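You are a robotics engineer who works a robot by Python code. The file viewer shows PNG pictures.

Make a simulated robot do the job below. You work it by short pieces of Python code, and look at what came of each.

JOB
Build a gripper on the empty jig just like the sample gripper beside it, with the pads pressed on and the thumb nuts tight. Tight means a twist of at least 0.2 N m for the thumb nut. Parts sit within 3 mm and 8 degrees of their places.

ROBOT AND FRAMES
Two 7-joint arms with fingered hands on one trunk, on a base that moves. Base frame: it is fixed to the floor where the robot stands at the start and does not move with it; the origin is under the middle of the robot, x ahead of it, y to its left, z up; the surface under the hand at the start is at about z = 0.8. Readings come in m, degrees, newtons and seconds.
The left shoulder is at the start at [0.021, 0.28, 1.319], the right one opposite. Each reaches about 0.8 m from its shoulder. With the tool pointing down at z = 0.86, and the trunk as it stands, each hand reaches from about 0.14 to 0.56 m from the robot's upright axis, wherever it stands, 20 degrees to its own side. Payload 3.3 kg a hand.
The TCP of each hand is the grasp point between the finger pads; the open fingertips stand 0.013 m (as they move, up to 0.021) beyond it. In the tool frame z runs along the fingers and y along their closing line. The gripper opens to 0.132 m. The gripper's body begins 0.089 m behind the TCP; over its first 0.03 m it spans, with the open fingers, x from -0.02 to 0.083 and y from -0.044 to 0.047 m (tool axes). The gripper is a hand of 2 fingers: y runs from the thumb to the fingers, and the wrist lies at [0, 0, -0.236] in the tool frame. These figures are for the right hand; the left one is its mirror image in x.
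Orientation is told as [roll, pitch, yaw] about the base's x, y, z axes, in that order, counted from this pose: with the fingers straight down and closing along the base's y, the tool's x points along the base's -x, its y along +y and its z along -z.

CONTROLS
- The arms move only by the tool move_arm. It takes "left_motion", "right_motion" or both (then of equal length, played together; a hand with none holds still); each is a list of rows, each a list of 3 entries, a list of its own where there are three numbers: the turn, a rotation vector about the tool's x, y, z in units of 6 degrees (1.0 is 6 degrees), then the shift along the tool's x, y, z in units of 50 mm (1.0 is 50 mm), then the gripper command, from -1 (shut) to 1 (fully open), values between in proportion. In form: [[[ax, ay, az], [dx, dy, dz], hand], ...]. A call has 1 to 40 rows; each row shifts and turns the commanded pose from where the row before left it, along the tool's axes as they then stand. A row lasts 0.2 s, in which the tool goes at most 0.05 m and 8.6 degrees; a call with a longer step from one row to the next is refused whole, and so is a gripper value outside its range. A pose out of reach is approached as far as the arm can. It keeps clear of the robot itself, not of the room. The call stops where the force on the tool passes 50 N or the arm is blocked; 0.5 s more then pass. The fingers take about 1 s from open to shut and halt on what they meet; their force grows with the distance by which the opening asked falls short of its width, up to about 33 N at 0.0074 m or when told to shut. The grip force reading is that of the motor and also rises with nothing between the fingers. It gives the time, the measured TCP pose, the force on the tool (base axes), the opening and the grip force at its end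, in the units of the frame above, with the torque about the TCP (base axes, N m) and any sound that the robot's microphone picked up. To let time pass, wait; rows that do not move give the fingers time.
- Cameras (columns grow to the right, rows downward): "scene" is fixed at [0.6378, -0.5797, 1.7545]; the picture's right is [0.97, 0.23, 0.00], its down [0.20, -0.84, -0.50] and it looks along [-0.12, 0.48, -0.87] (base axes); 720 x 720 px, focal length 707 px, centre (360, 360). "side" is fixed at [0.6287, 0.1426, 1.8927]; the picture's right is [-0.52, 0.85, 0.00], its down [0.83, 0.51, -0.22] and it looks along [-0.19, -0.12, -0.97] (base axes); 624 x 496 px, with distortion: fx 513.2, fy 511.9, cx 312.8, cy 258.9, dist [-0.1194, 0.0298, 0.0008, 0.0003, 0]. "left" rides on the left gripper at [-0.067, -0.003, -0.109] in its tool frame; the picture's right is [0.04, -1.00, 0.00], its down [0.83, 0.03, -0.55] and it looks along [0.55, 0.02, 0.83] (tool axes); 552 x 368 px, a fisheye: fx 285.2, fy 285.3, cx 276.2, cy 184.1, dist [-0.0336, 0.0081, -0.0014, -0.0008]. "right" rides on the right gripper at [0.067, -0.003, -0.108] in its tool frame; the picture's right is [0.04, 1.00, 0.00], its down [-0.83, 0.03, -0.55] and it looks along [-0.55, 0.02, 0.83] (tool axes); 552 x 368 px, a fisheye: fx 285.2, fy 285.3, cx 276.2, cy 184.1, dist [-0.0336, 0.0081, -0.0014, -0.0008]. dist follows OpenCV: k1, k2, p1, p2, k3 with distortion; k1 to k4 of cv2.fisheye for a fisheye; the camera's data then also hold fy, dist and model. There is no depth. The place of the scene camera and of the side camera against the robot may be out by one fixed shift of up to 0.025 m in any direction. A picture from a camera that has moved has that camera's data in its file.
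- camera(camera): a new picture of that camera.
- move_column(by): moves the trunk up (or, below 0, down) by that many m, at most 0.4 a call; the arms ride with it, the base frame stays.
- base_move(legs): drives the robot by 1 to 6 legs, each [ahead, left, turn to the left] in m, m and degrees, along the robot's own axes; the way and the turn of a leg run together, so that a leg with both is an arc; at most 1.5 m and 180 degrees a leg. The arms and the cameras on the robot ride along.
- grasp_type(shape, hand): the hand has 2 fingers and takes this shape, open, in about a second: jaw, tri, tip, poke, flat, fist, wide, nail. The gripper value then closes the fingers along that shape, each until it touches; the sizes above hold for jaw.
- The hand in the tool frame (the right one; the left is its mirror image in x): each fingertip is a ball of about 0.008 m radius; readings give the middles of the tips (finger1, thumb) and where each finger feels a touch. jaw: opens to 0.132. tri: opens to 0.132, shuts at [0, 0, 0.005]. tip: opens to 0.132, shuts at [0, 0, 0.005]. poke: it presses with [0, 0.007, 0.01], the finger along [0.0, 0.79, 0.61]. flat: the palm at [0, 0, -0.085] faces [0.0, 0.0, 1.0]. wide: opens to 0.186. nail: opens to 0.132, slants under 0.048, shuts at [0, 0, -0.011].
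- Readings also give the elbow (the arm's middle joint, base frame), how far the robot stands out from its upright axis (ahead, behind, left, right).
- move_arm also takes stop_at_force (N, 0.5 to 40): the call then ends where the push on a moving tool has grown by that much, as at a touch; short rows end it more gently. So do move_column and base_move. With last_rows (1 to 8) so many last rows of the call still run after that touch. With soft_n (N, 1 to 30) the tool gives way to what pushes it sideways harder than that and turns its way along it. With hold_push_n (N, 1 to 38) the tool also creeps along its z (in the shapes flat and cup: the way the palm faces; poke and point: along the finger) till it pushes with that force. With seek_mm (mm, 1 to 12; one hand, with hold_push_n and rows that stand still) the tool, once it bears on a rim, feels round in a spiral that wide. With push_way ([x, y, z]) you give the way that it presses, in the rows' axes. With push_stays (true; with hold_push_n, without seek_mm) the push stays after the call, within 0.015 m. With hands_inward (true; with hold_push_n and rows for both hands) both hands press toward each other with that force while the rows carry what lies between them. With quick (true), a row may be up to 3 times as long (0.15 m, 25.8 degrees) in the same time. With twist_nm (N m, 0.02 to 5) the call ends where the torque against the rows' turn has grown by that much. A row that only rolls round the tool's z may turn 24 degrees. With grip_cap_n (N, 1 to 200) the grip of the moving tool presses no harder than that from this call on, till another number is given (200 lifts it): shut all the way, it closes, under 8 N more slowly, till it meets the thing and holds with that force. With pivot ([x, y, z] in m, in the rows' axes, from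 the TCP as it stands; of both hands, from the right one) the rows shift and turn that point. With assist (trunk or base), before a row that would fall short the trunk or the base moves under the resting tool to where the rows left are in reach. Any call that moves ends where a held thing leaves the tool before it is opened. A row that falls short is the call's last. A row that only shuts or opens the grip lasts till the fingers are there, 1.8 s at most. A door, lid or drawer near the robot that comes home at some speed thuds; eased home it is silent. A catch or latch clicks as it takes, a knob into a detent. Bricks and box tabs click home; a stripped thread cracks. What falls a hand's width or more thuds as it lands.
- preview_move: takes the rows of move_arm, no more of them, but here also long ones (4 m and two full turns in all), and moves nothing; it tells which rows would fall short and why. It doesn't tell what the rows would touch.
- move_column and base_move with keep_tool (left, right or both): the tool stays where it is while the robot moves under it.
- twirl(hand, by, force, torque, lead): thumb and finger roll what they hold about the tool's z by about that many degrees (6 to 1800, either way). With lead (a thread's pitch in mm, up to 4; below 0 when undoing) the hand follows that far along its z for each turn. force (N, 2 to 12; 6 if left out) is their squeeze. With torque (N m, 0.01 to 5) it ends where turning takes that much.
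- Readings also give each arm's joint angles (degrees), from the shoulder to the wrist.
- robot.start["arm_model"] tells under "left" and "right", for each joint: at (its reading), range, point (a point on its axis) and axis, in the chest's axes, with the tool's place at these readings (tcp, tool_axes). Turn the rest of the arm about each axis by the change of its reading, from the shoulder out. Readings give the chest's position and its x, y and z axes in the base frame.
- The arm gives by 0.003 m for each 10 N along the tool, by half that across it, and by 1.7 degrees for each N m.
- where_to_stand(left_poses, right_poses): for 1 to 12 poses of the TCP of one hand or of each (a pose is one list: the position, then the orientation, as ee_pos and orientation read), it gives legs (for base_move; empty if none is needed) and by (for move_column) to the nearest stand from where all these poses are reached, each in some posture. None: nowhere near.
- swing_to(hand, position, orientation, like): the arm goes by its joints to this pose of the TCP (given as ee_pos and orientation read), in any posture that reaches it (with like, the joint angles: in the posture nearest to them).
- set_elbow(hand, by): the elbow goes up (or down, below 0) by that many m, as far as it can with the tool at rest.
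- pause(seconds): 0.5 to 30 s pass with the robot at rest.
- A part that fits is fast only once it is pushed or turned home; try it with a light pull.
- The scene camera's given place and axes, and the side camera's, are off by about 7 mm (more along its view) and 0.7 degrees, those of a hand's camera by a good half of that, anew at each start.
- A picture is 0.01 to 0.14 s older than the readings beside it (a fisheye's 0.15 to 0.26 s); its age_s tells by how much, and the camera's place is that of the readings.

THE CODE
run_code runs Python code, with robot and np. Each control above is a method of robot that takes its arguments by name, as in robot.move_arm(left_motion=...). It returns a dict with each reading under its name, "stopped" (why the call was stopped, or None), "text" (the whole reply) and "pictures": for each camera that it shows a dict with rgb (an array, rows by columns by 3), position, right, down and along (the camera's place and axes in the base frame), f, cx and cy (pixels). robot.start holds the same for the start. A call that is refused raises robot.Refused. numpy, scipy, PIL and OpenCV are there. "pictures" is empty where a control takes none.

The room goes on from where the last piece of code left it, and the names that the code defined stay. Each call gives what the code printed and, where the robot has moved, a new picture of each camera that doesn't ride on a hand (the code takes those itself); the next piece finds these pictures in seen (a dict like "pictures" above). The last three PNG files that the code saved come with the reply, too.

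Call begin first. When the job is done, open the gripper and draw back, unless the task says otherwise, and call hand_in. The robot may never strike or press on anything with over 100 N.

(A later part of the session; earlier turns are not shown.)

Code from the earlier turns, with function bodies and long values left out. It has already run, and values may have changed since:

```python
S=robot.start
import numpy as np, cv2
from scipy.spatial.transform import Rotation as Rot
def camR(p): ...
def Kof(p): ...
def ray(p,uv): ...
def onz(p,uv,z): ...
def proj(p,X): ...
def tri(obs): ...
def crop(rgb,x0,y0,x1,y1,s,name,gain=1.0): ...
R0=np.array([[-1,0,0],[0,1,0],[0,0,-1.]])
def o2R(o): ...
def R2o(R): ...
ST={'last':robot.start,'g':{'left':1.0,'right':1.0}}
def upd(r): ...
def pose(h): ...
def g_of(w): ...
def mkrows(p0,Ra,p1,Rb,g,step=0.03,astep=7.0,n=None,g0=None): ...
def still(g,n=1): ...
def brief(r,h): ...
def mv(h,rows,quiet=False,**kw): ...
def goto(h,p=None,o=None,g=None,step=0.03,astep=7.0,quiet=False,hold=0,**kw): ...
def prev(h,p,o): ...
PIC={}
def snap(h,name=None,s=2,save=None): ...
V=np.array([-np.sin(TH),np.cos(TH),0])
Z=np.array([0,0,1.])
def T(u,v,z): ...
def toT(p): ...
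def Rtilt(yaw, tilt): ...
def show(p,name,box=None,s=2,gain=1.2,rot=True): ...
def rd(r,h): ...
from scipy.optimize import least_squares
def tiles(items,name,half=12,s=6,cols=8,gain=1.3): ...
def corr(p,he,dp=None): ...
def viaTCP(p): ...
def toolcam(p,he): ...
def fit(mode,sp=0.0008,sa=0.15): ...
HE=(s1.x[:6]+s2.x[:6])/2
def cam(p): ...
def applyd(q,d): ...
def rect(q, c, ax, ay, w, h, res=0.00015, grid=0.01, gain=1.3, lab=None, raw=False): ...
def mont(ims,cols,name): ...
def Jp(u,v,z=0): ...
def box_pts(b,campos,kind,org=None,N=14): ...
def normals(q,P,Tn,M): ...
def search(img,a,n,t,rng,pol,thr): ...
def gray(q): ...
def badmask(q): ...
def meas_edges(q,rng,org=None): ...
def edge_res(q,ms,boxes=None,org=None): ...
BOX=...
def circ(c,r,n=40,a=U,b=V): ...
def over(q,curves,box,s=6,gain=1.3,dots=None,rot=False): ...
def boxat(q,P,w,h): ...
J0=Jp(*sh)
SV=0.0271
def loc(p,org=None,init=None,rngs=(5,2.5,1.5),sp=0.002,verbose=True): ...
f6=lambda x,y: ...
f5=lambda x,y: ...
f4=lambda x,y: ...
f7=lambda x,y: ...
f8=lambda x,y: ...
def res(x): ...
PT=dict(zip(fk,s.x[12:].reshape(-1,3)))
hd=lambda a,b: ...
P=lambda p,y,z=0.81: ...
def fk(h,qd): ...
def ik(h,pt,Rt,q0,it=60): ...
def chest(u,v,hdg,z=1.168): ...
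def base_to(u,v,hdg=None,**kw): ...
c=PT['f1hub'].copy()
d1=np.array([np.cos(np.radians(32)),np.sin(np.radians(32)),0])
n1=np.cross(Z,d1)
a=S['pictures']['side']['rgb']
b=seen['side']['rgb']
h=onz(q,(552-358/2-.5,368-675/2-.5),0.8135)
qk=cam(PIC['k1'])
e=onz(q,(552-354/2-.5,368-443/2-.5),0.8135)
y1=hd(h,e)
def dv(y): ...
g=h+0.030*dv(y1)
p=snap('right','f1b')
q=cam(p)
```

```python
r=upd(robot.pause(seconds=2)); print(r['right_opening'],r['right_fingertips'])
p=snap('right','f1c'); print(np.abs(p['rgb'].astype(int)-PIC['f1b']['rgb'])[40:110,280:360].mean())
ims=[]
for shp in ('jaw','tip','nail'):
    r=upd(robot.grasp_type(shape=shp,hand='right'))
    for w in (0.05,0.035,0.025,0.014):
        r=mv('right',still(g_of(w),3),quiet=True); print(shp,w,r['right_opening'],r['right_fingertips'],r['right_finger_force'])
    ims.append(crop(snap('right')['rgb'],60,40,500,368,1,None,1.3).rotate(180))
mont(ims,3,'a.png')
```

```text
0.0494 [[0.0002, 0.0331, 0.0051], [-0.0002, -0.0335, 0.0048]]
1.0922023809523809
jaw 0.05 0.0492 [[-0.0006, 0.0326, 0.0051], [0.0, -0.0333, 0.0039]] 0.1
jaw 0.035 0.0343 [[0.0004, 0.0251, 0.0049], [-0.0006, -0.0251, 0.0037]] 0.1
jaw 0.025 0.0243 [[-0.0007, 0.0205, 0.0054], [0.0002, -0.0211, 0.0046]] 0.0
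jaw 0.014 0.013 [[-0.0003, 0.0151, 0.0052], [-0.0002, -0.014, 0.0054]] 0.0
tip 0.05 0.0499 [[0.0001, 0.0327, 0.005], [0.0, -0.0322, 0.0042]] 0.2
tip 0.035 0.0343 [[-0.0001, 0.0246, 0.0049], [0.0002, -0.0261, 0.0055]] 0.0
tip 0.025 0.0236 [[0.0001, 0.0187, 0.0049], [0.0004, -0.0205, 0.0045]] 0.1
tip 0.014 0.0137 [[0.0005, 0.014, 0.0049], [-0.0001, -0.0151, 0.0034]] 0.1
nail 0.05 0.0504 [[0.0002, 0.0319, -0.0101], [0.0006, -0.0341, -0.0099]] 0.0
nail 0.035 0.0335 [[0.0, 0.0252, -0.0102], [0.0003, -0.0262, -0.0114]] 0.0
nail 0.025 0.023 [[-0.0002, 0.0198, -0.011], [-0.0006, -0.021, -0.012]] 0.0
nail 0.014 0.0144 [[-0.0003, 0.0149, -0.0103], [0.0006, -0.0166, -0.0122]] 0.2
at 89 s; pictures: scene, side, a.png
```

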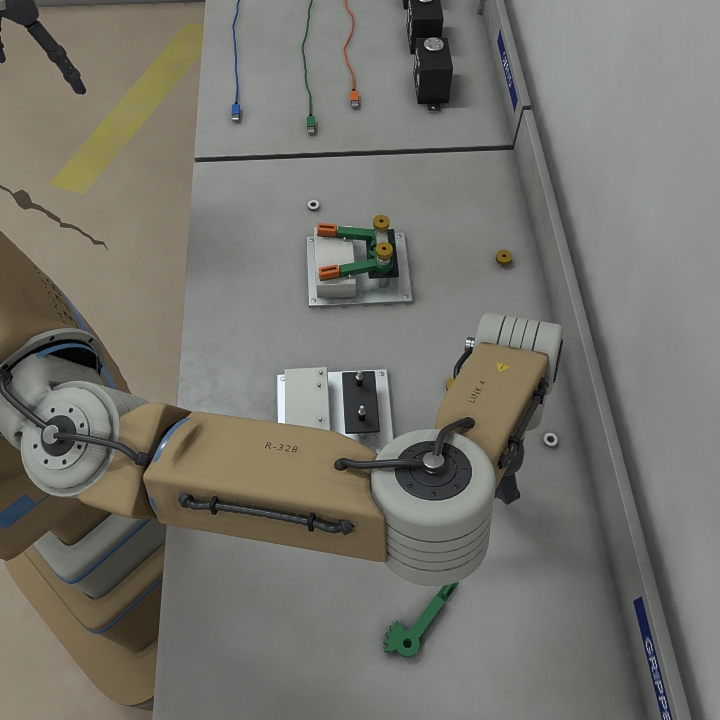

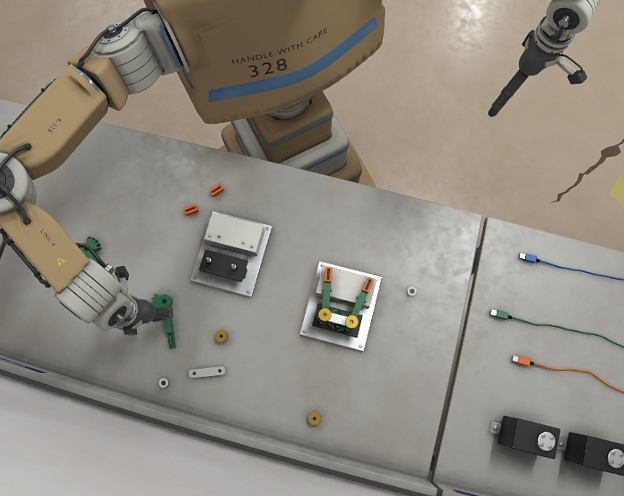

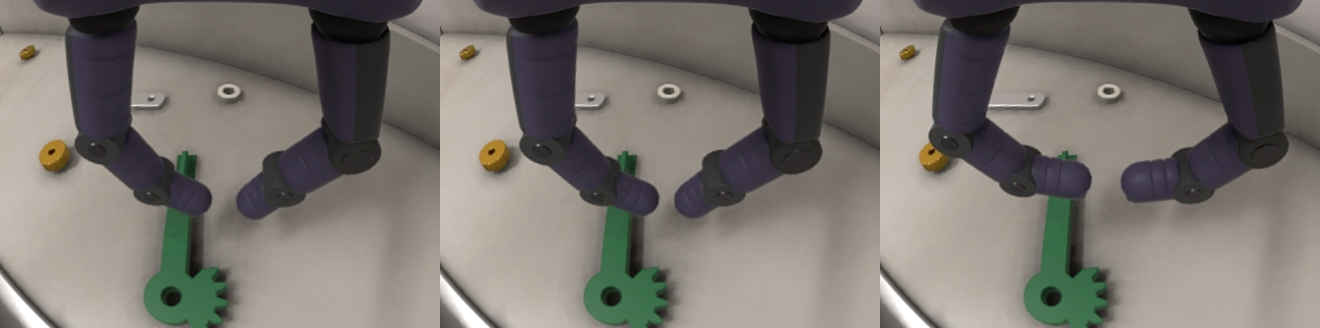

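```python
upd(robot.grasp_type(shape='jaw',hand='right'))
# generic contour models in a part frame: points, tangents, outward normals (away from the material)
def arc(cx,cy,z,r,a0,a1,n,inner=False):
    t=np.radians(np.linspace(a0,a1,n)); o=np.c_[np.cos(t),np.sin(t),0*t]
    return np.array([cx,cy,z])+r*o, np.c_[-np.sin(t),np.cos(t),0*t], -o if inner else o
def seg(a,b,n,out):
    a=np.array(a,float);b=np.array(b,float); P=a+np.linspace(0,1,n)[:,None]*(b-a); return P,np.tile((b-a)/np.linalg.norm(b-a),(n,1)),np.tile(np.array(out,float),(n,1))
def cat(L): return [np.vstack([l[i] for l in L]) for i in range(3)]
FP=dict(rh=0.0055,ro=0.015,w=0.007,L=0.068,H=0.0135)
def finger_model(side,fp=None):  # origin: hole centre on the top face; side=-1 gear on the right
    f=fp or FP
    return cat([arc(0,0,0,f['rh'],0,348,30,True),arc(0,0,0,f['ro'],-side*38,-side*200,30),seg((0.017,f['w'],0),(f['L']-0.002,f['w'],0),24,(0,1,0)),seg((0.017,-f['w'],0),(f['L']-0.002,-f['w'],0),24,(0,-1,0)),seg((f['L'],-0.005,0),(f['L'],0.005,0),8,(1,0,0))])
def PR(x): return Rot.from_euler('xyz',[x[4],x[5],x[3]],degrees=True).as_matrix()   # x: pos, yaw, roll, pitch
def place(m,x): R=PR(x); return m[0]@R.T+x[:3],m[1]@R.T,m[2]@R.T
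def purple(q):
    a=cv2.GaussianBlur(q['rgb'],(0,0),0.8).astype(float); m=(a[...,2]-a[...,1])/(a.max(2)+15)>0.08
    return cv2.dilate(cv2.morphologyEx(m.astype(np.uint8),cv2.MORPH_OPEN,np.ones((3,3),np.uint8)),np.ones((7,7),np.uint8))>0
def meas_part(q,m,x,rng,chan):
    P,Tn,M=place(m,x); a,n,t=normals(q,P,Tn,M); facing=((q['position']-P)*M).sum(1)/np.linalg.norm(q['position']-P,axis=1)
    (i1,p1,t1),(i2,p2,t2)=chan(q)
    e1,o1=search(i1,a,n,t,rng,p1,t1); e2,o2=search(i2,a,n,t,rng,p2,t2)
    f=facing>0; e=np.where(f[:,None],e2,e1); ok=np.where(f,o2&(facing>0.1),o1)
    pm=purple(q); ok&=~pm[np.clip(e[:,1].round().astype(int),0,367),np.clip(e[:,0].round().astype(int),0,551)]
    return e,n,ok
def ch_green(q): a=q['rgb'].astype(float); return (a[...,1]-a[...,0],-1,5),(a[...,1],-1,4)
def fit_part(q,mf,x0,chan,sig=(0.01,0.01,1e-5,10,1e-3,1e-3),rngs=(6,3,1.5),verbose=True):
    x0=np.array(x0,float); x=x0.copy(); sig=np.array(sig)
    for rng in rngs:
        e,n,ok=meas_part(q,mf,x,rng,chan)
        f=lambda x: np.r_[((proj(q,place(mf,x)[0])-e)*n).sum(1)[ok]/(0.4 if rng<2 else 1.0),(x-x0)/sig]
        x=least_squares(f,x,x_scale=np.minimum(sig,[1e-3]*3+[1]*3),loss='soft_l1').x
    r=((proj(q,place(mf,x)[0])-e)*n).sum(1)[ok]
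    if verbose: print('part',(x[:3]*1000).round(2),x[3:].round(2),'n',ok.sum(),'of',len(ok),'med',np.median(abs(r)).round(2))
    return x
q=cam(PIC['f1c']); h=onz(q,(552-447/2-.5,368-592/2-.5),0.8135)
xf=fit_part(q,finger_model(-1),np.r_[h,43.5,0,0],ch_green)
g=xf[:3]+0.029*dv(xf[3]); g[2]=0.835
goto('right',g,[0,0,xf[3]],g=g_of(0.04),hold=8)
p=snap('right','f1d'); q2=cam(p)
xf2=fit_part(q2,finger_model(-1),xf,ch_green)
xf3=fit_part(q2,finger_model(-1),xf2,ch_green,sig=(0.01,0.01,0.01,10,1e-3,1e-3))
xf4=fit_part(q,finger_model(-1),xf,ch_green,sig=(0.01,0.01,0.01,10,1e-3,1e-3))
print(tri([(q,proj(q,xf[:3])),(q2,proj(q2,xf2[:3]))]))
over(q2,[place(finger_model(-1),xf2)[0]],(190,20,370,260),5,rot=True).save('a.png')
```

```text
part [ 656.73 -207.18  813.5 ] [44.37 -0.   -0.  ] n 92 of 116 med 0.4
right t 92.5 pos [0.6764, -0.1877, 0.836] ori [-0.1, 0.0, 44.3] F [0.6, 0.2, 0.6] T [-0.03, -0.01, 0.0] open 0.032 gf 0.0 stopped: None
part [ 656.83 -207.57  813.5 ] [44.13 -0.   -0.  ] n 101 of 116 med 0.3
part [ 657.11 -207.11  811.65] [43.99 -0.   -0.  ] n 101 of 116 med 0.16
part [ 656.6  -206.65  811.64] [44.16 -0.   -0.  ] n 93 of 116 med 0.26
(array([ 0.6567, -0.2076,  0.8145]), array([0.0002, 0.0002]))
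at 93 s; pictures: scene, side, a.png
```

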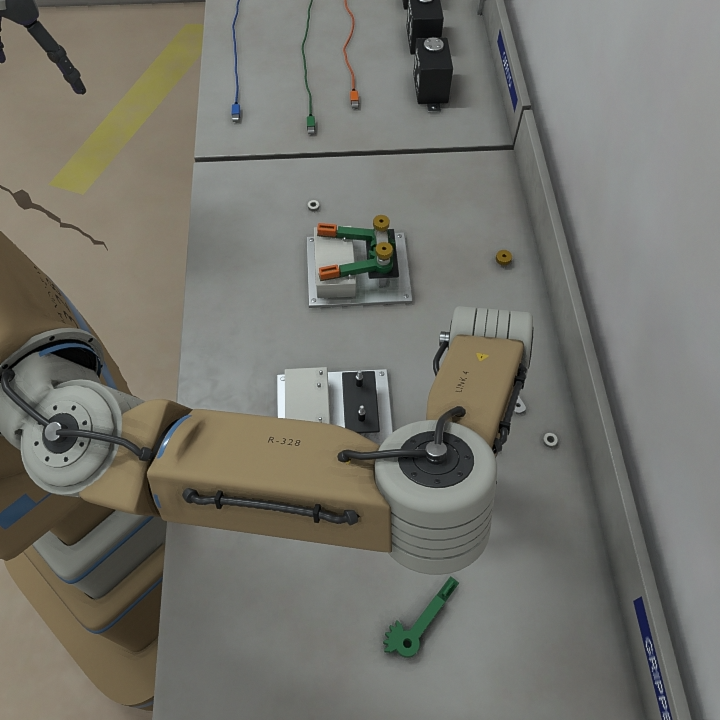

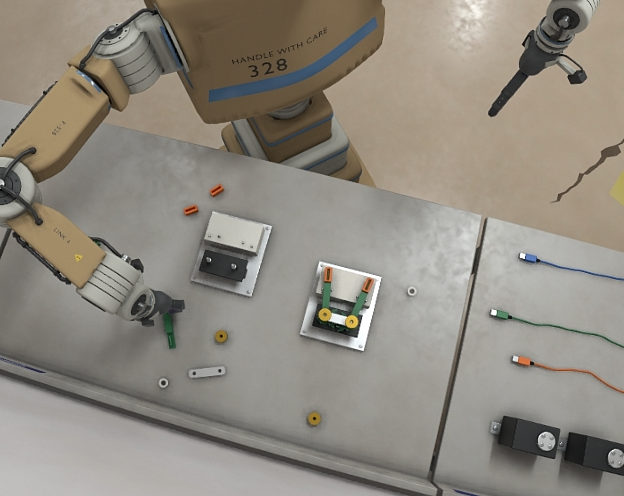

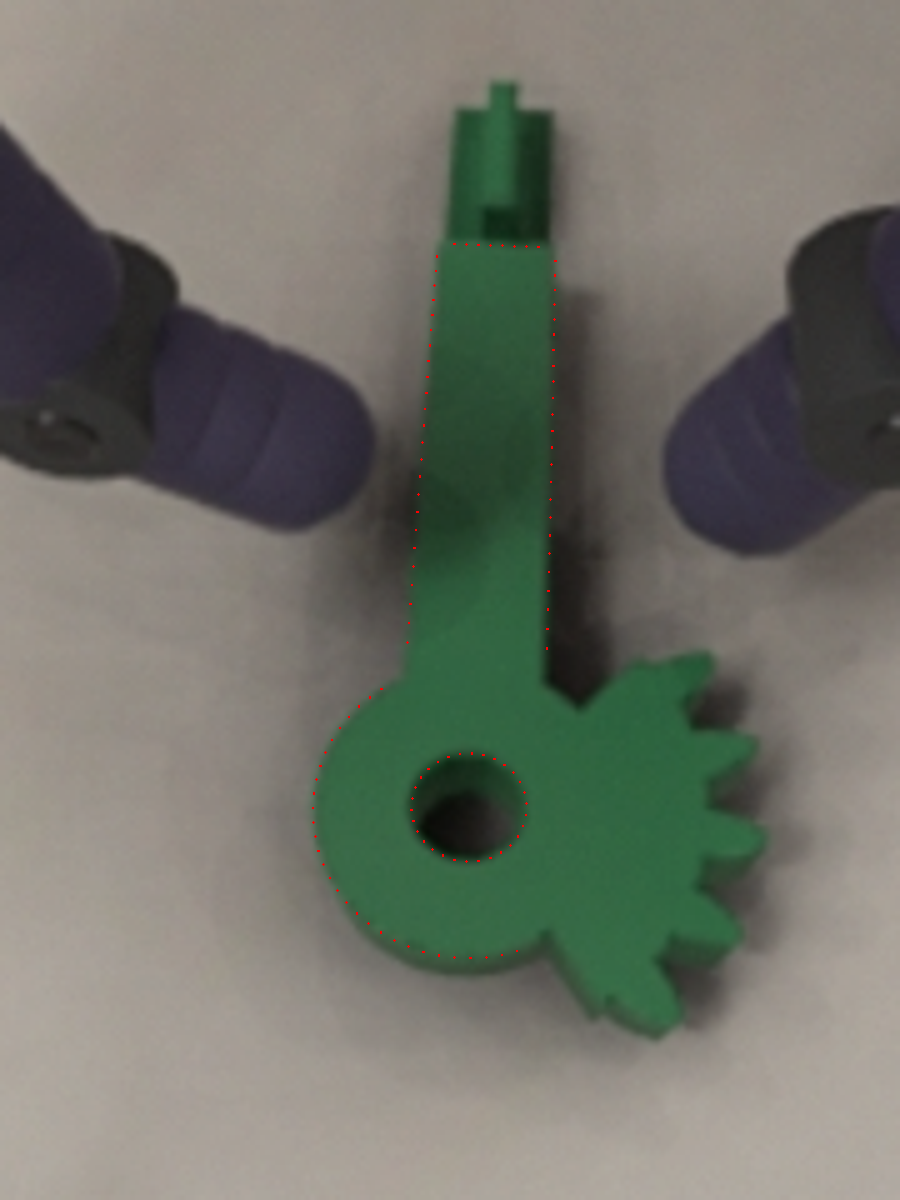

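```python
TC=toolcam(PIC['c0'],HE); RtcC=camR(TC); ttcC=TC['position']
def tool_of(q): R=camR(q)@RtcC.T; return q['position']-R@ttcC, R
def rel(q,p1,o1=None,g=None,step=0.01,astep=5,hold=3,h='right',quiet=False,**kw):
    p0,Ra=tool_of(q); Rb=Ra if o1 is None else (np.array(o1) if np.array(o1).shape==(3,3) else o2R(o1)); g=ST['g'][h] if g is None else g
    return mv(h,mkrows(p0,Ra,p1,Rb,g,step,astep)+still(g,hold),quiet,**kw)
def shift(d,g=None,step=0.01,hold=2,h='right',quiet=False,yaw=0,**kw):
    p0,Ra=pose(h); g=ST['g'][h] if g is None else g
    return mv(h,mkrows(p0,Ra,p0+np.array(d,float),Rot.from_euler('z',yaw,degrees=True).as_matrix()@Ra,g,step,5)+still(g,hold),quiet,**kw)
def extra_lines(r):
    for ln in r['text'].split('\n'):
        if not any(ln.startswith(k) for k in ('time','left','right_ee','right_ori','right_ft','right_wrist','right_open','right_finger_f','right_shape','right_joint','right_elbow','trunk','robot x','stands','chest','right joints')): print('   |',ln)
r=mv('right',still(g_of(0.034),5)); 
p=snap('right'); q=cam(p); xf=fit_part(q,finger_model(-1),xf3,ch_green,sig=(0.01,0.01,0.01,10,1e-3,1e-3))
g=xf[:3]+0.029*dv(xf[3]); g[2]=0.820
rel(q,g,[0,0,xf[3]])
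r=shift([0,0,-0.012],step=0.001,hold=0,stop_at_force=2.0); extra_lines(r)
r=upd(robot.pause(seconds=0.6)); brief(r,'right'); extra_lines(r)
p=snap('right','f1e'); q=cam(p); xf=fit_part(q,finger_model(-1),xf,ch_green,sig=(0.01,0.01,0.01,10,1e-3,1e-3))
pt,Rt=tool_of(q); print('tcp by cam',pt,'hub in tool',Rt.T@(xf[:3]-pt))
over(q,[place(finger_model(-1),xf)[0]],(170,20,390,280),4,rot=True).save('a.png')
```

```text
right t 93.9 pos [0.6764, -0.1877, 0.836] ori [-0.1, 0.0, 44.3] F [-0.1, -0.3, 0.1] T [0.0, -0.01, 0.01] open 0.0352 gf 0.0 stopped: None
part [ 657.08 -207.14  811.76] [44.02 -0.   -0.  ] n 102 of 116 med 0.19
right t 95.0 pos [0.6787, -0.1876, 0.8203] ori [-0.1, 0.0, 44.3] F [0.0, 0.0, 0.0] T [0.0, -0.02, 0.01] open 0.0352 gf 0.2 stopped: None
right t 97.1 pos [0.6788, -0.1881, 0.814] ori [-0.1, 0.0, 44.3] F [-0.4, -0.3, 1.1] T [0.01, -0.04, 0.01] open 0.0353 gf 0.1 stopped: stopped in row 8 (right hand): the force on the tool changed by as much as was asked; the commanded pose now lies on the row's line, as far along as the tool got
   | right_fingertips: [[-0.0005, 0.0253, 0.0046], [0.0004, -0.0258, 0.0052]]
   | right_touch: [-, [-0.0011, -0.0275, 0.0139]]
   | stopped in row 8 (right hand): the force on the tool changed by as much as was asked; the commanded pose now lies on the row's line, as far along as the tool got
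right t 97.7 pos [0.6788, -0.1882, 0.814] ori [-0.1, 0.0, 44.3] F [-0.3, 0.5, -0.6] T [0.04, -0.01, 0.04] open 0.0352 gf 0.1 stopped: None
   | right_mean force: [0.09, 0.37, 1.01]
   | right_fingertips: [[-0.0005, 0.0253, 0.0046], [0.0004, -0.0258, 0.0052]]
   | right_touch: [-, [0.0, -0.0276, 0.0139]]
part [ 656.7  -207.94  813.06] [44.05 -0.   -0.  ] n 103 of 116 med 0.19
tcp by cam [ 0.6777 -0.1881  0.8142] hub in tool [0.0289 0.0005 0.0011]
at 98 s; pictures: scene, side, a.png
```

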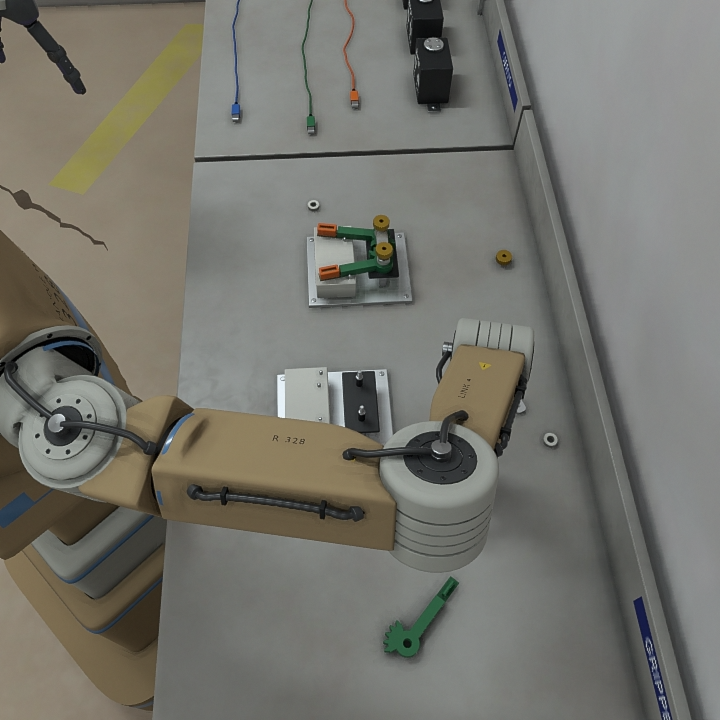

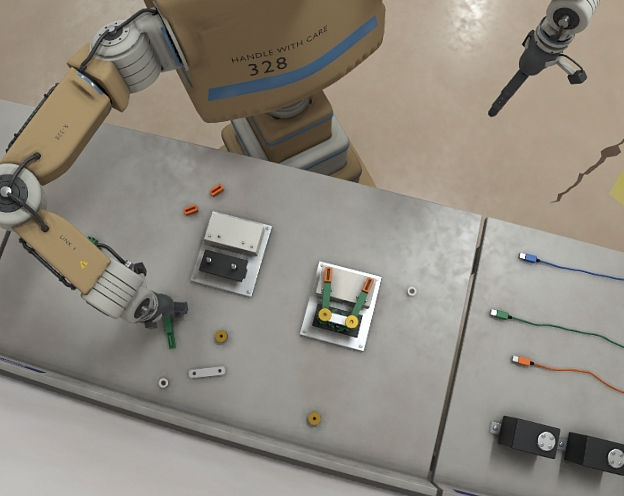

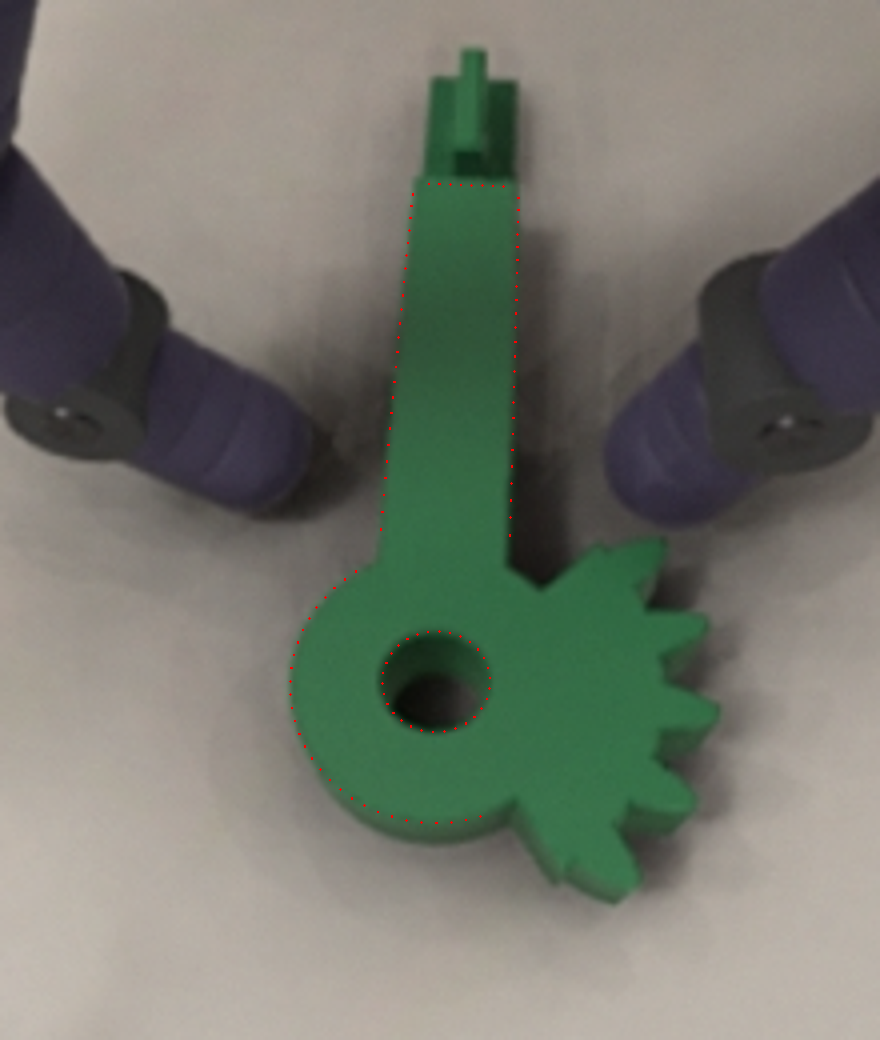

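```python
FP['L']=0.069; FP['H']=0.013
shift([0,0,0.001],hold=1)
r=mv('right',still(g_of(0.022),2)); 
r=mv('right',still(-1,3),grip_cap_n=18); extra_lines(r)
def inhand(p,mf,x0,chan,sig=(0.005,0.005,0.003,5,1,2),**kw):
    # part pose in a frame riding with the tool: origin TCP, z up along the fingers, x away from the camera
    q=dict(p); Rr=R0; q['position']=Rr@ttcC; q['right'],q['down'],q['along']=(Rr@RtcC).T
    return fit_part(q,mf,x0,chan,sig=sig,**kw),q
xh,qh=inhand(snap('right','f1f'),finger_model(-1),[-0.029,0,-0.002,0,0,0],ch_green)
r=shift([0,0,0.03],step=0.006,hold=3); extra_lines(r)
xh,qh=inhand(snap('right','f1g'),finger_model(-1),xh,ch_green)
over(qh,[place(finger_model(-1),xh)[0]],(170,20,390,280),4,rot=True).save('a.png')
print(ST['last']['right_joint angles'])
```

```text
right t 98.2 pos [0.6787, -0.1878, 0.8144] ori [-0.1, 0.0, 44.3] F [0.0, -0.1, -0.9] T [-0.01, -0.03, -0.01] open 0.0352 gf 0.0 stopped: None
right t 99.6 pos [0.6787, -0.1878, 0.8145] ori [-0.1, 0.0, 44.3] F [-1.0, -0.6, -0.1] T [-0.01, 0.0, -0.02] open 0.0214 gf 0.1 stopped: None
right t 101.0 pos [0.6787, -0.1876, 0.8164] ori [-0.1, 0.0, 44.3] F [0.0, 0.0, -0.1] T [0.01, -0.01, 0.0] open 0.0103 gf 17.9 stopped: None
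   | right_mean force: [0.13, 0.02, 0.34]
   | right_fingertips: [[0.0001, 0.0134, 0.0054], [0.0003, -0.012, 0.0045]]
   | right_touch: [[-0.0003, 0.0082, 0.0056], [0.0001, -0.0064, 0.0039]]
part [-28.98   0.39  -2.03] [ 0.01 -1.38 -1.31] n 81 of 116 med 0.19
right t 102.7 pos [0.679, -0.1851, 0.8456] ori [-0.1, 0.0, 44.3] F [0.3, -0.5, -0.3] T [-0.06, 0.02, -0.01] open 0.0103 gf 17.7 stopped: None
   | right_mean force: [0.22, -0.07, -0.1]
   | right_fingertips: [[0.0001, 0.0134, 0.0054], [0.0003, -0.012, 0.0045]]
   | right_touch: [[0.0002, 0.008, 0.0051], [0.0004, -0.006, 0.0041]]
part [-29.04   0.45  -1.76] [-0.12 -2.82 -1.14] n 64 of 116 med 0.14
[110.0, 62.0, -122.8, 95.7, -72.6, 6.6, 47.1]
at 103 s; pictures: scene, side, a.png
```

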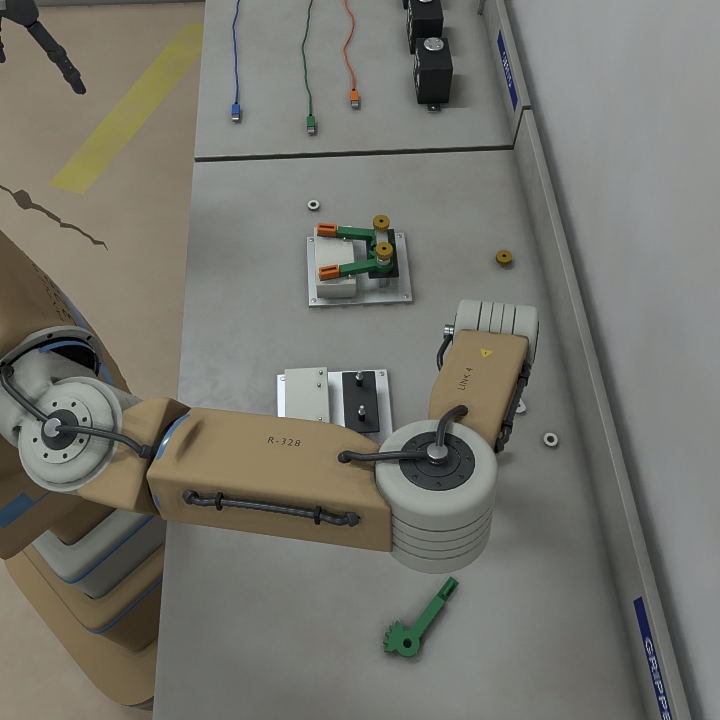

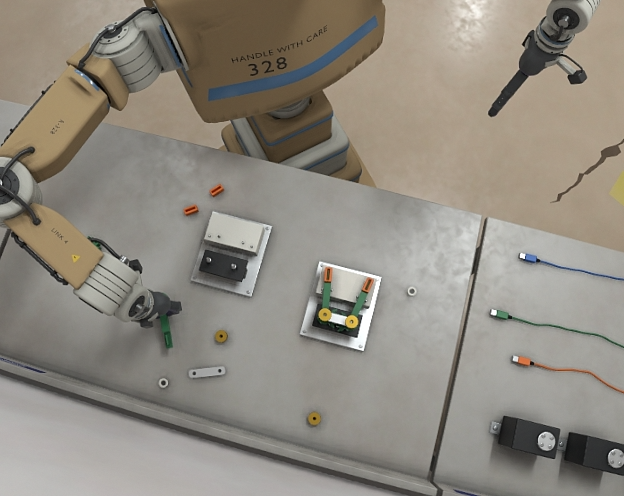

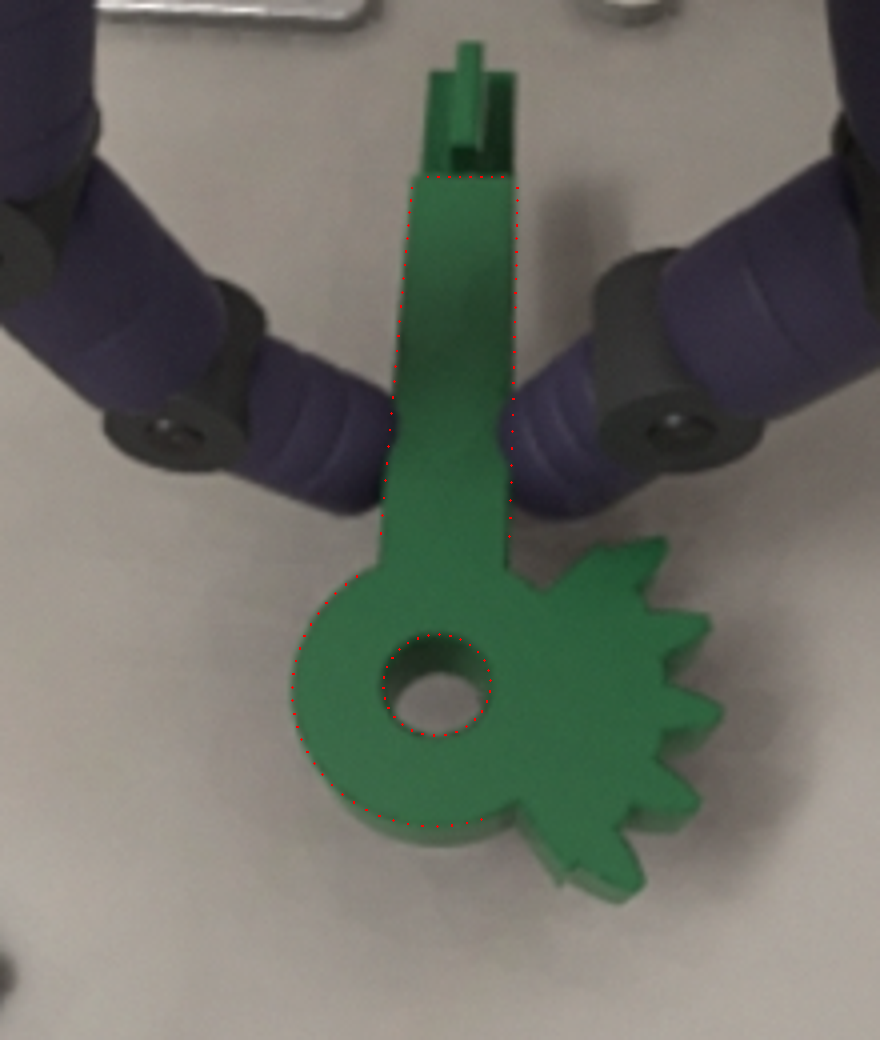

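```python
qe=inhand(PIC['f1e'],finger_model(-1),[-0.029,0,-0.001,0,0,0],ch_green,sig=(0.005,0.005,0.003,5,1e-3,1e-3)); xe,qe=qe
# rib and ledge from the level pictures
def px(x,y,box=(170,20,390,280),s=4): return (box[2]-(x+.5)/s-.5, box[3]-(y+.5)/s-.5)
def inpart(P,x): return (np.array(P)-x[:3])@PR(x)
for z in (-0.001,-0.002,-0.003): print(z,[ (inpart(onz(qe,px(*c),xe[2]+z),xe)*1000).round(1) for c in [(462,49),(487,49),(456,150),(484,150)]])
for z in (-0.010,-0.011): print(z,[ (inpart(onz(qe,px(*c),xe[2]+z),xe)*1000).round(1) for c in [(431,77),(517,81)]])
ims=[]
for q_,x_ in ((qe,xe),(qh,xh)):
    ims.append(over(q_,[place(arc(0,0,-0.013,0.0055,-70,70,15),x_)[0],(place(arc(0,0,0,0.0055,0,348,30),x_)[0],1)],boxat(q_,x_[:3],50,50),11,gain=2,rot=True))
for q_,x_ in ((qe,xe),(qh,xh)):
    ims.append(over(q_,[],boxat(qe,xe[:3]+[0.085,0,-0.005],50,50),11,gain=2,rot=True))
mont(ims,2,'a.png')
```

```text
part [-28.72   0.56  -1.64] [-0.35 -0.   -0.  ] n 102 of 116 med 0.18
-0.001 [array([97.9,  1.8, -1. ]), array([98.1, -2. , -1. ]), array([75.8,  1.6, -1. ]), array([76. , -2.2, -1. ])]
-0.002 [array([99.1,  1.9, -2. ]), array([99.3, -2. , -2. ]), array([76.8,  1.7, -2. ]), array([77. , -2.2, -2. ])]
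-0.003 [array([100.3,   1.9,  -3. ]), array([100.5,  -1.9,  -3. ]), array([77.8,  1.8, -3. ]), array([78. , -2.2, -3. ])]
-0.01 [array([101.3,   7. , -10. ]), array([101. ,  -6.8, -10. ])]
-0.011 [array([102.4,   7. , -11. ]), array([102.1,  -6.8, -11. ])]
at 103 s; pictures: a.png
```

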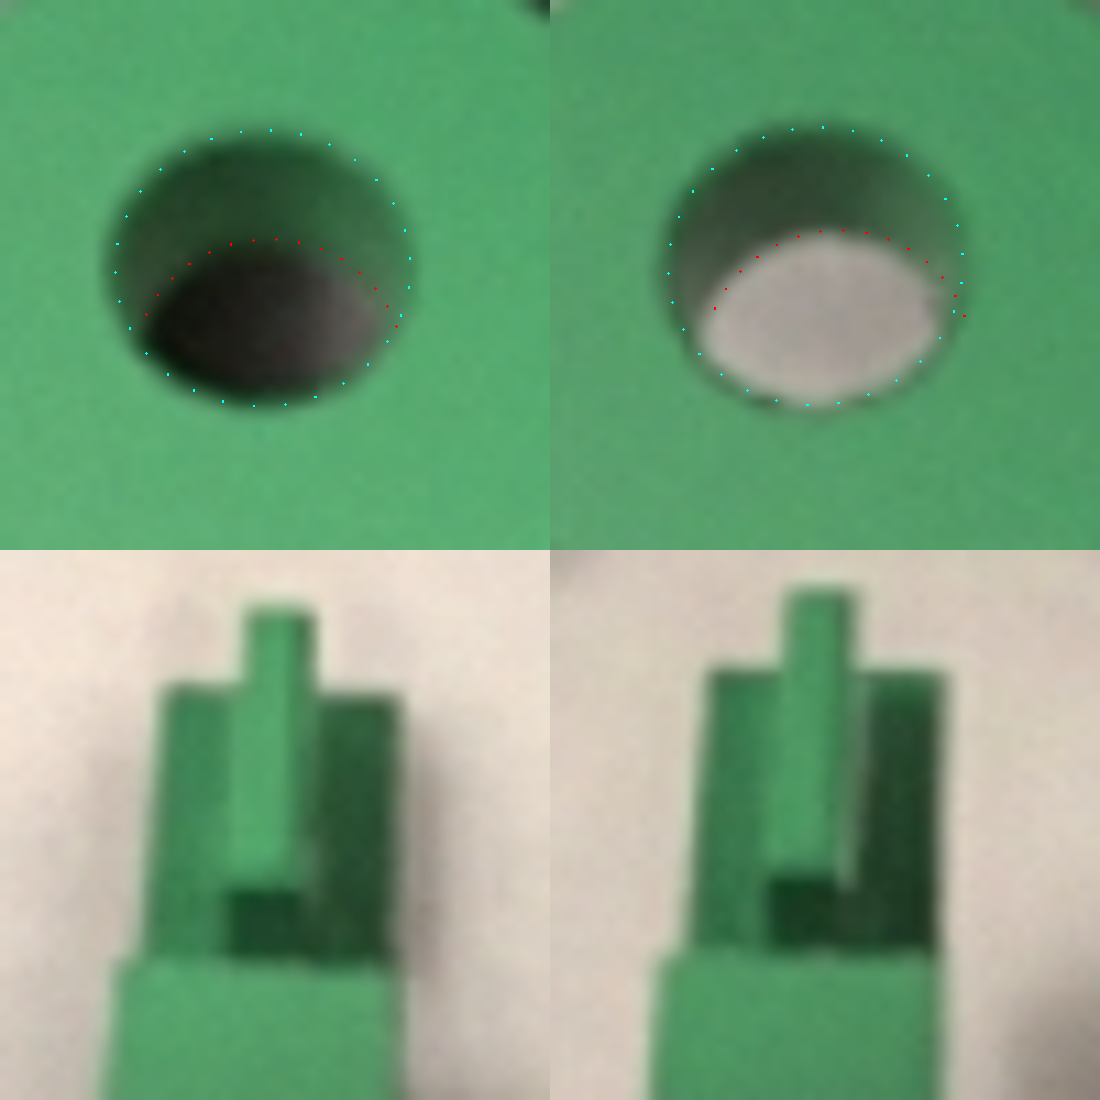

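```python
def finger_full(side):
    b=arc(0,0,-0.013,0.0055,-55,55,14); b=(b[0],b[1],np.tile([0,0,-1.],(14,1)))
    return cat([finger_model(side),b,seg((0.084,0.007,-0.010),(0.099,0.007,-0.010),10,(0,1,0)),seg((0.084,-0.007,-0.010),(0.099,-0.007,-0.010),10,(0,-1,0))])
FM=finger_full(-1)
xe2,_=inhand(PIC['f1e'],FM,xe,ch_green,sig=(0.005,0.005,0.003,5,3,3),rngs=(2,1.5))
xh,qh=inhand(PIC['f1g'],FM,xe,ch_green,sig=(0.005,0.005,0.003,5,3,3),rngs=(3,2,1.5))
pj=J0-SV*V+0.029*dv(207); pj[2]=0.93
print(prev('right',T(0.52,-0.36,0.93),[0,0,120]).split('\n')[0])
goto('right',[0.679,-0.185,0.93],None,step=0.02,quiet=True)
goto('right',T(0.52,-0.36,0.93),[0,0,125],step=0.02,astep=6)
print(prev('right',pj,[0,0,207]).split('\n')[0])
r=goto('right',pj,[0,0,207],step=0.02,astep=6,hold=4); print(r['right_joint angles'])
p=snap('right','f1h'); xh2,qh=inhand(p,FM,xh,ch_green,sig=(0.005,0.005,0.003,5,3,3),rngs=(3,2,1.5))
q=loc(p,rngs=(8,4,2.5,1.5),sp=0.004)
over(q,[box_pts(b,q['position'],k)[0] for k,b in BOX.items()]+[circ(Jp(0,s*SV,0.0215),0.005,24) for s in(-1,1)],(120,0,440,280),4,rot=True).save('a.png')
```

```text
part [-28.69   0.57  -1.85] [-0.38  0.63 -0.04] n 128 of 150 med 0.21
part [-28.81   0.49  -2.52] [ 0.03 -1.07 -1.18] n 104 of 150 med 0.23
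every row is in reach
right t 108.0 pos [0.6021, -0.1913, 0.9307] ori [0.2, -0.1, 124.7] F [0.7, -0.8, 0.5] T [0.02, -0.03, 0.0] open 0.0098 gf 18.3 stopped: None
every row is in reach
right t 111.7 pos [0.5102, -0.1728, 0.9291] ori [0.1, 0.3, -152.9] F [0.1, -0.2, -1.3] T [0.01, 0.01, 0.01] open 0.0098 gf 17.7 stopped: None
[133.2, 48.8, -125.7, 135.7, -69.6, 15.9, -66.5]
part [-28.32   0.33  -4.04] [ 0.01 -0.89 -2.39] n 108 of 150 med 0.27
loc d mm [ 1.57  0.86 -0.47] deg [-0.    0.22 -0.12] n 66 inl 65 med 0.09
at 112 s; pictures: scene, side, a.png
```

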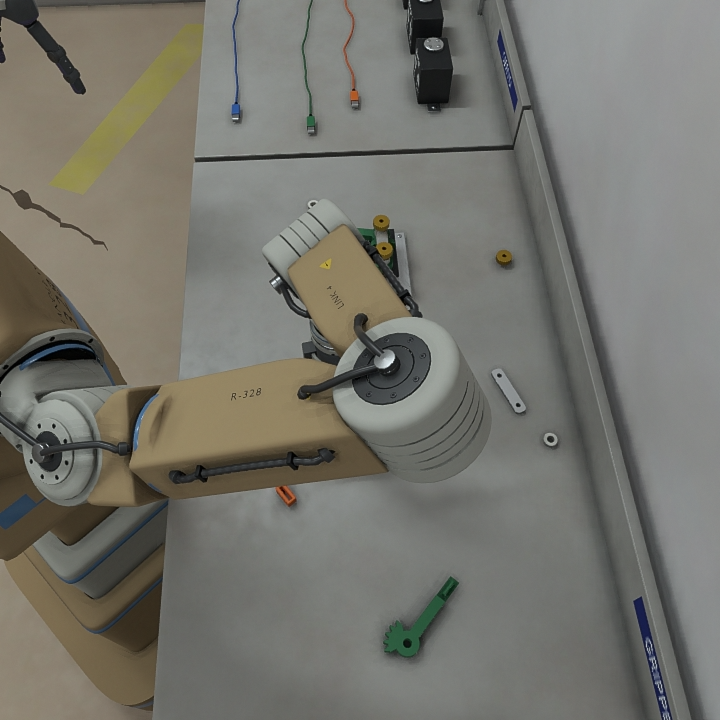

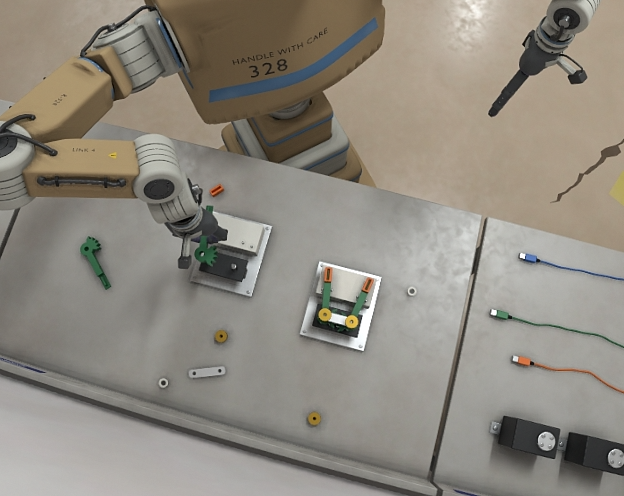

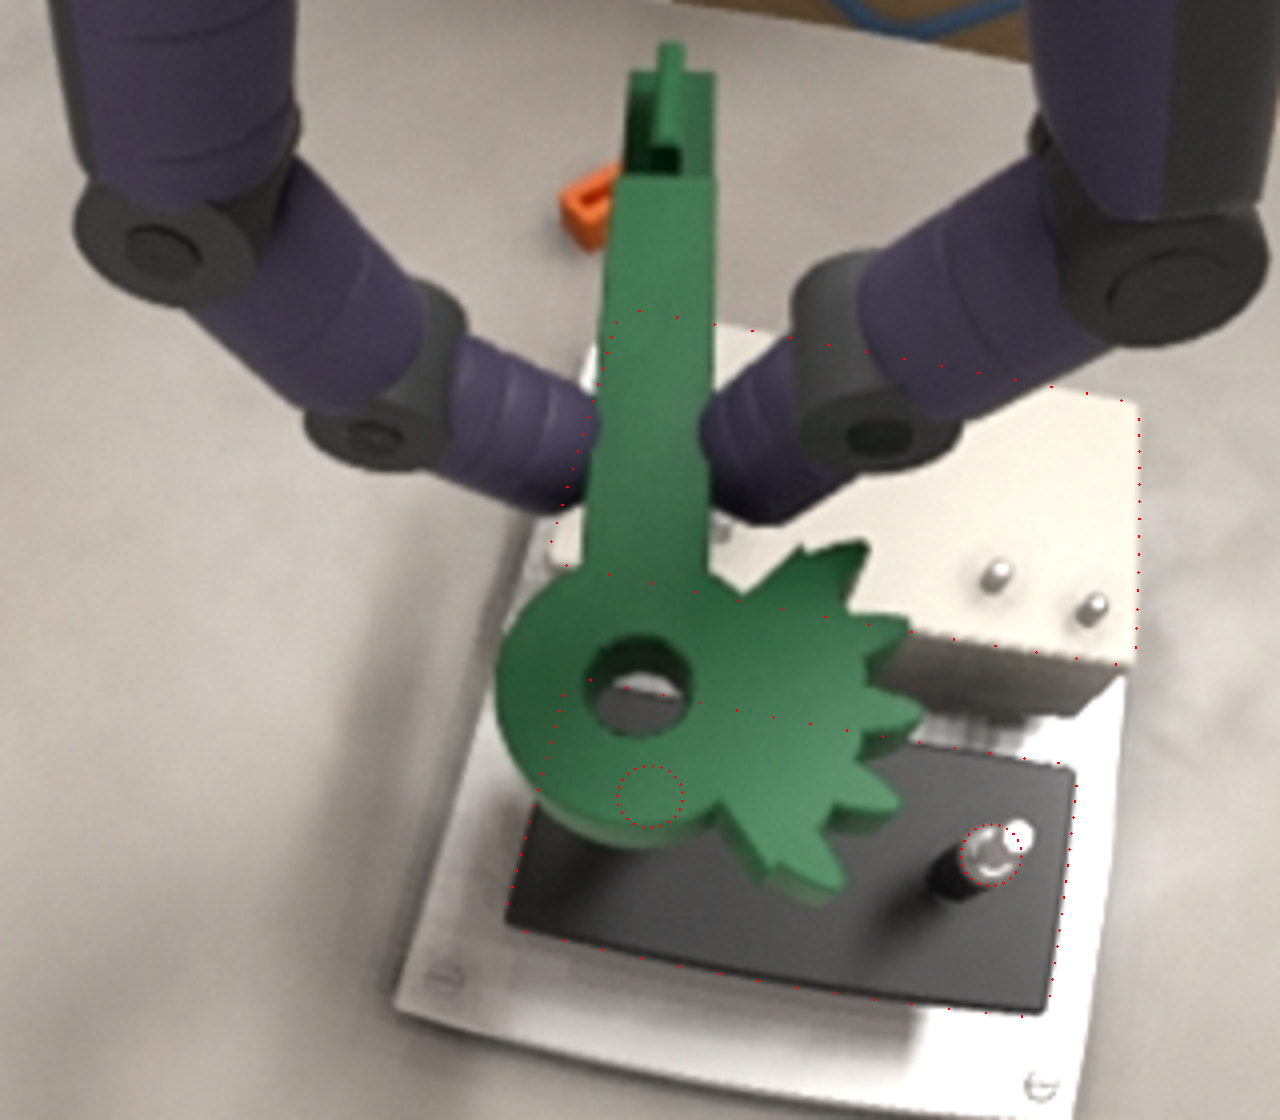

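```python
def Rz(y): return Rot.from_euler('z',y,degrees=True).as_matrix()
def want(xh,P,yaw):
    Rup=Rz(yaw)@PR(xh).T; return P-Rup@xh[:3], Rup@R0
def partworld(q,xh):
    p0,R=tool_of(q); Rup=R@R0; e=Rot.from_matrix(Rup@PR(xh)).as_euler('xyz',degrees=True); return np.r_[p0+Rup@xh[:3],e[2],e[0],e[1]]
def align(xh,P,yaw,n=3,tol=0.00025,q=None,name=None,step=0.008):
    for i in range(n+1):
        if q is None: q=loc(snap('right',name),init=ST.get('d'),rngs=(5,2.5,1.5),sp=0.004)
        ST['d']=q['d']; w=partworld(q,xh); err=toT(w[:3]-P)*1000; dy=(w[3]-yaw+180)%360-180
        print('   err u,v,z mm',err.round(2),'yaw,roll,pitch',round(dy,2),w[4:].round(2))
        if i==n or (np.hypot(*err[:2])<tol*1000 and abs(err[2])<1 and abs(dy)<0.5): break
        pt,Rt=want(xh,P,yaw); r=rel(q,pt,Rt,step=step,hold=4,quiet=True); q=None
        if r['stopped']: break
    return q
xh[4]=-1.5
q=align(xh,Jp(0,-SV,0.053),207,q=q)
def viewjig(q,name,curves=(),box=(120,0,440,280),s=4):
    over(q,[box_pts(b,q['position'],k)[0] for k,b in BOX.items()]+[circ(Jp(0,s_*SV,0.0215),0.005,24) for s_ in(-1,1)]+[(circ(Jp(0,s_*SV,0.0345),0.0025,16),1) for s_ in(-1,1)]+list(curves),box,s,rot=True).save(name)
viewjig(q,'a.png')
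```

```text
err u,v,z mm [ 1.6  -0.64 29.61] yaw,roll,pitch 0.0 [-1.55 -1.16]
loc d mm [0.82 0.98 0.07] deg [ 0.04  0.02 -0.16] n 63 inl 62 med 0.12
   err u,v,z mm [-0.81  1.66  0.5 ] yaw,roll,pitch -0.04 [-0.02  0.07]
loc d mm [1.31 0.95 0.49] deg [ 0.09  0.04 -0.18] n 63 inl 61 med 0.14
   err u,v,z mm [ 0.78 -0.67  0.42] yaw,roll,pitch -0.05 [-0.08  0.13]
loc d mm [1.51 1.22 0.12] deg [ 0.05  0.03 -0.14] n 63 inl 63 med 0.12
   err u,v,z mm [ 0.14  0.17 -0.15] yaw,roll,pitch -0.06 [-0.04  0.14]
at 116 s; pictures: scene, side, a.png
```

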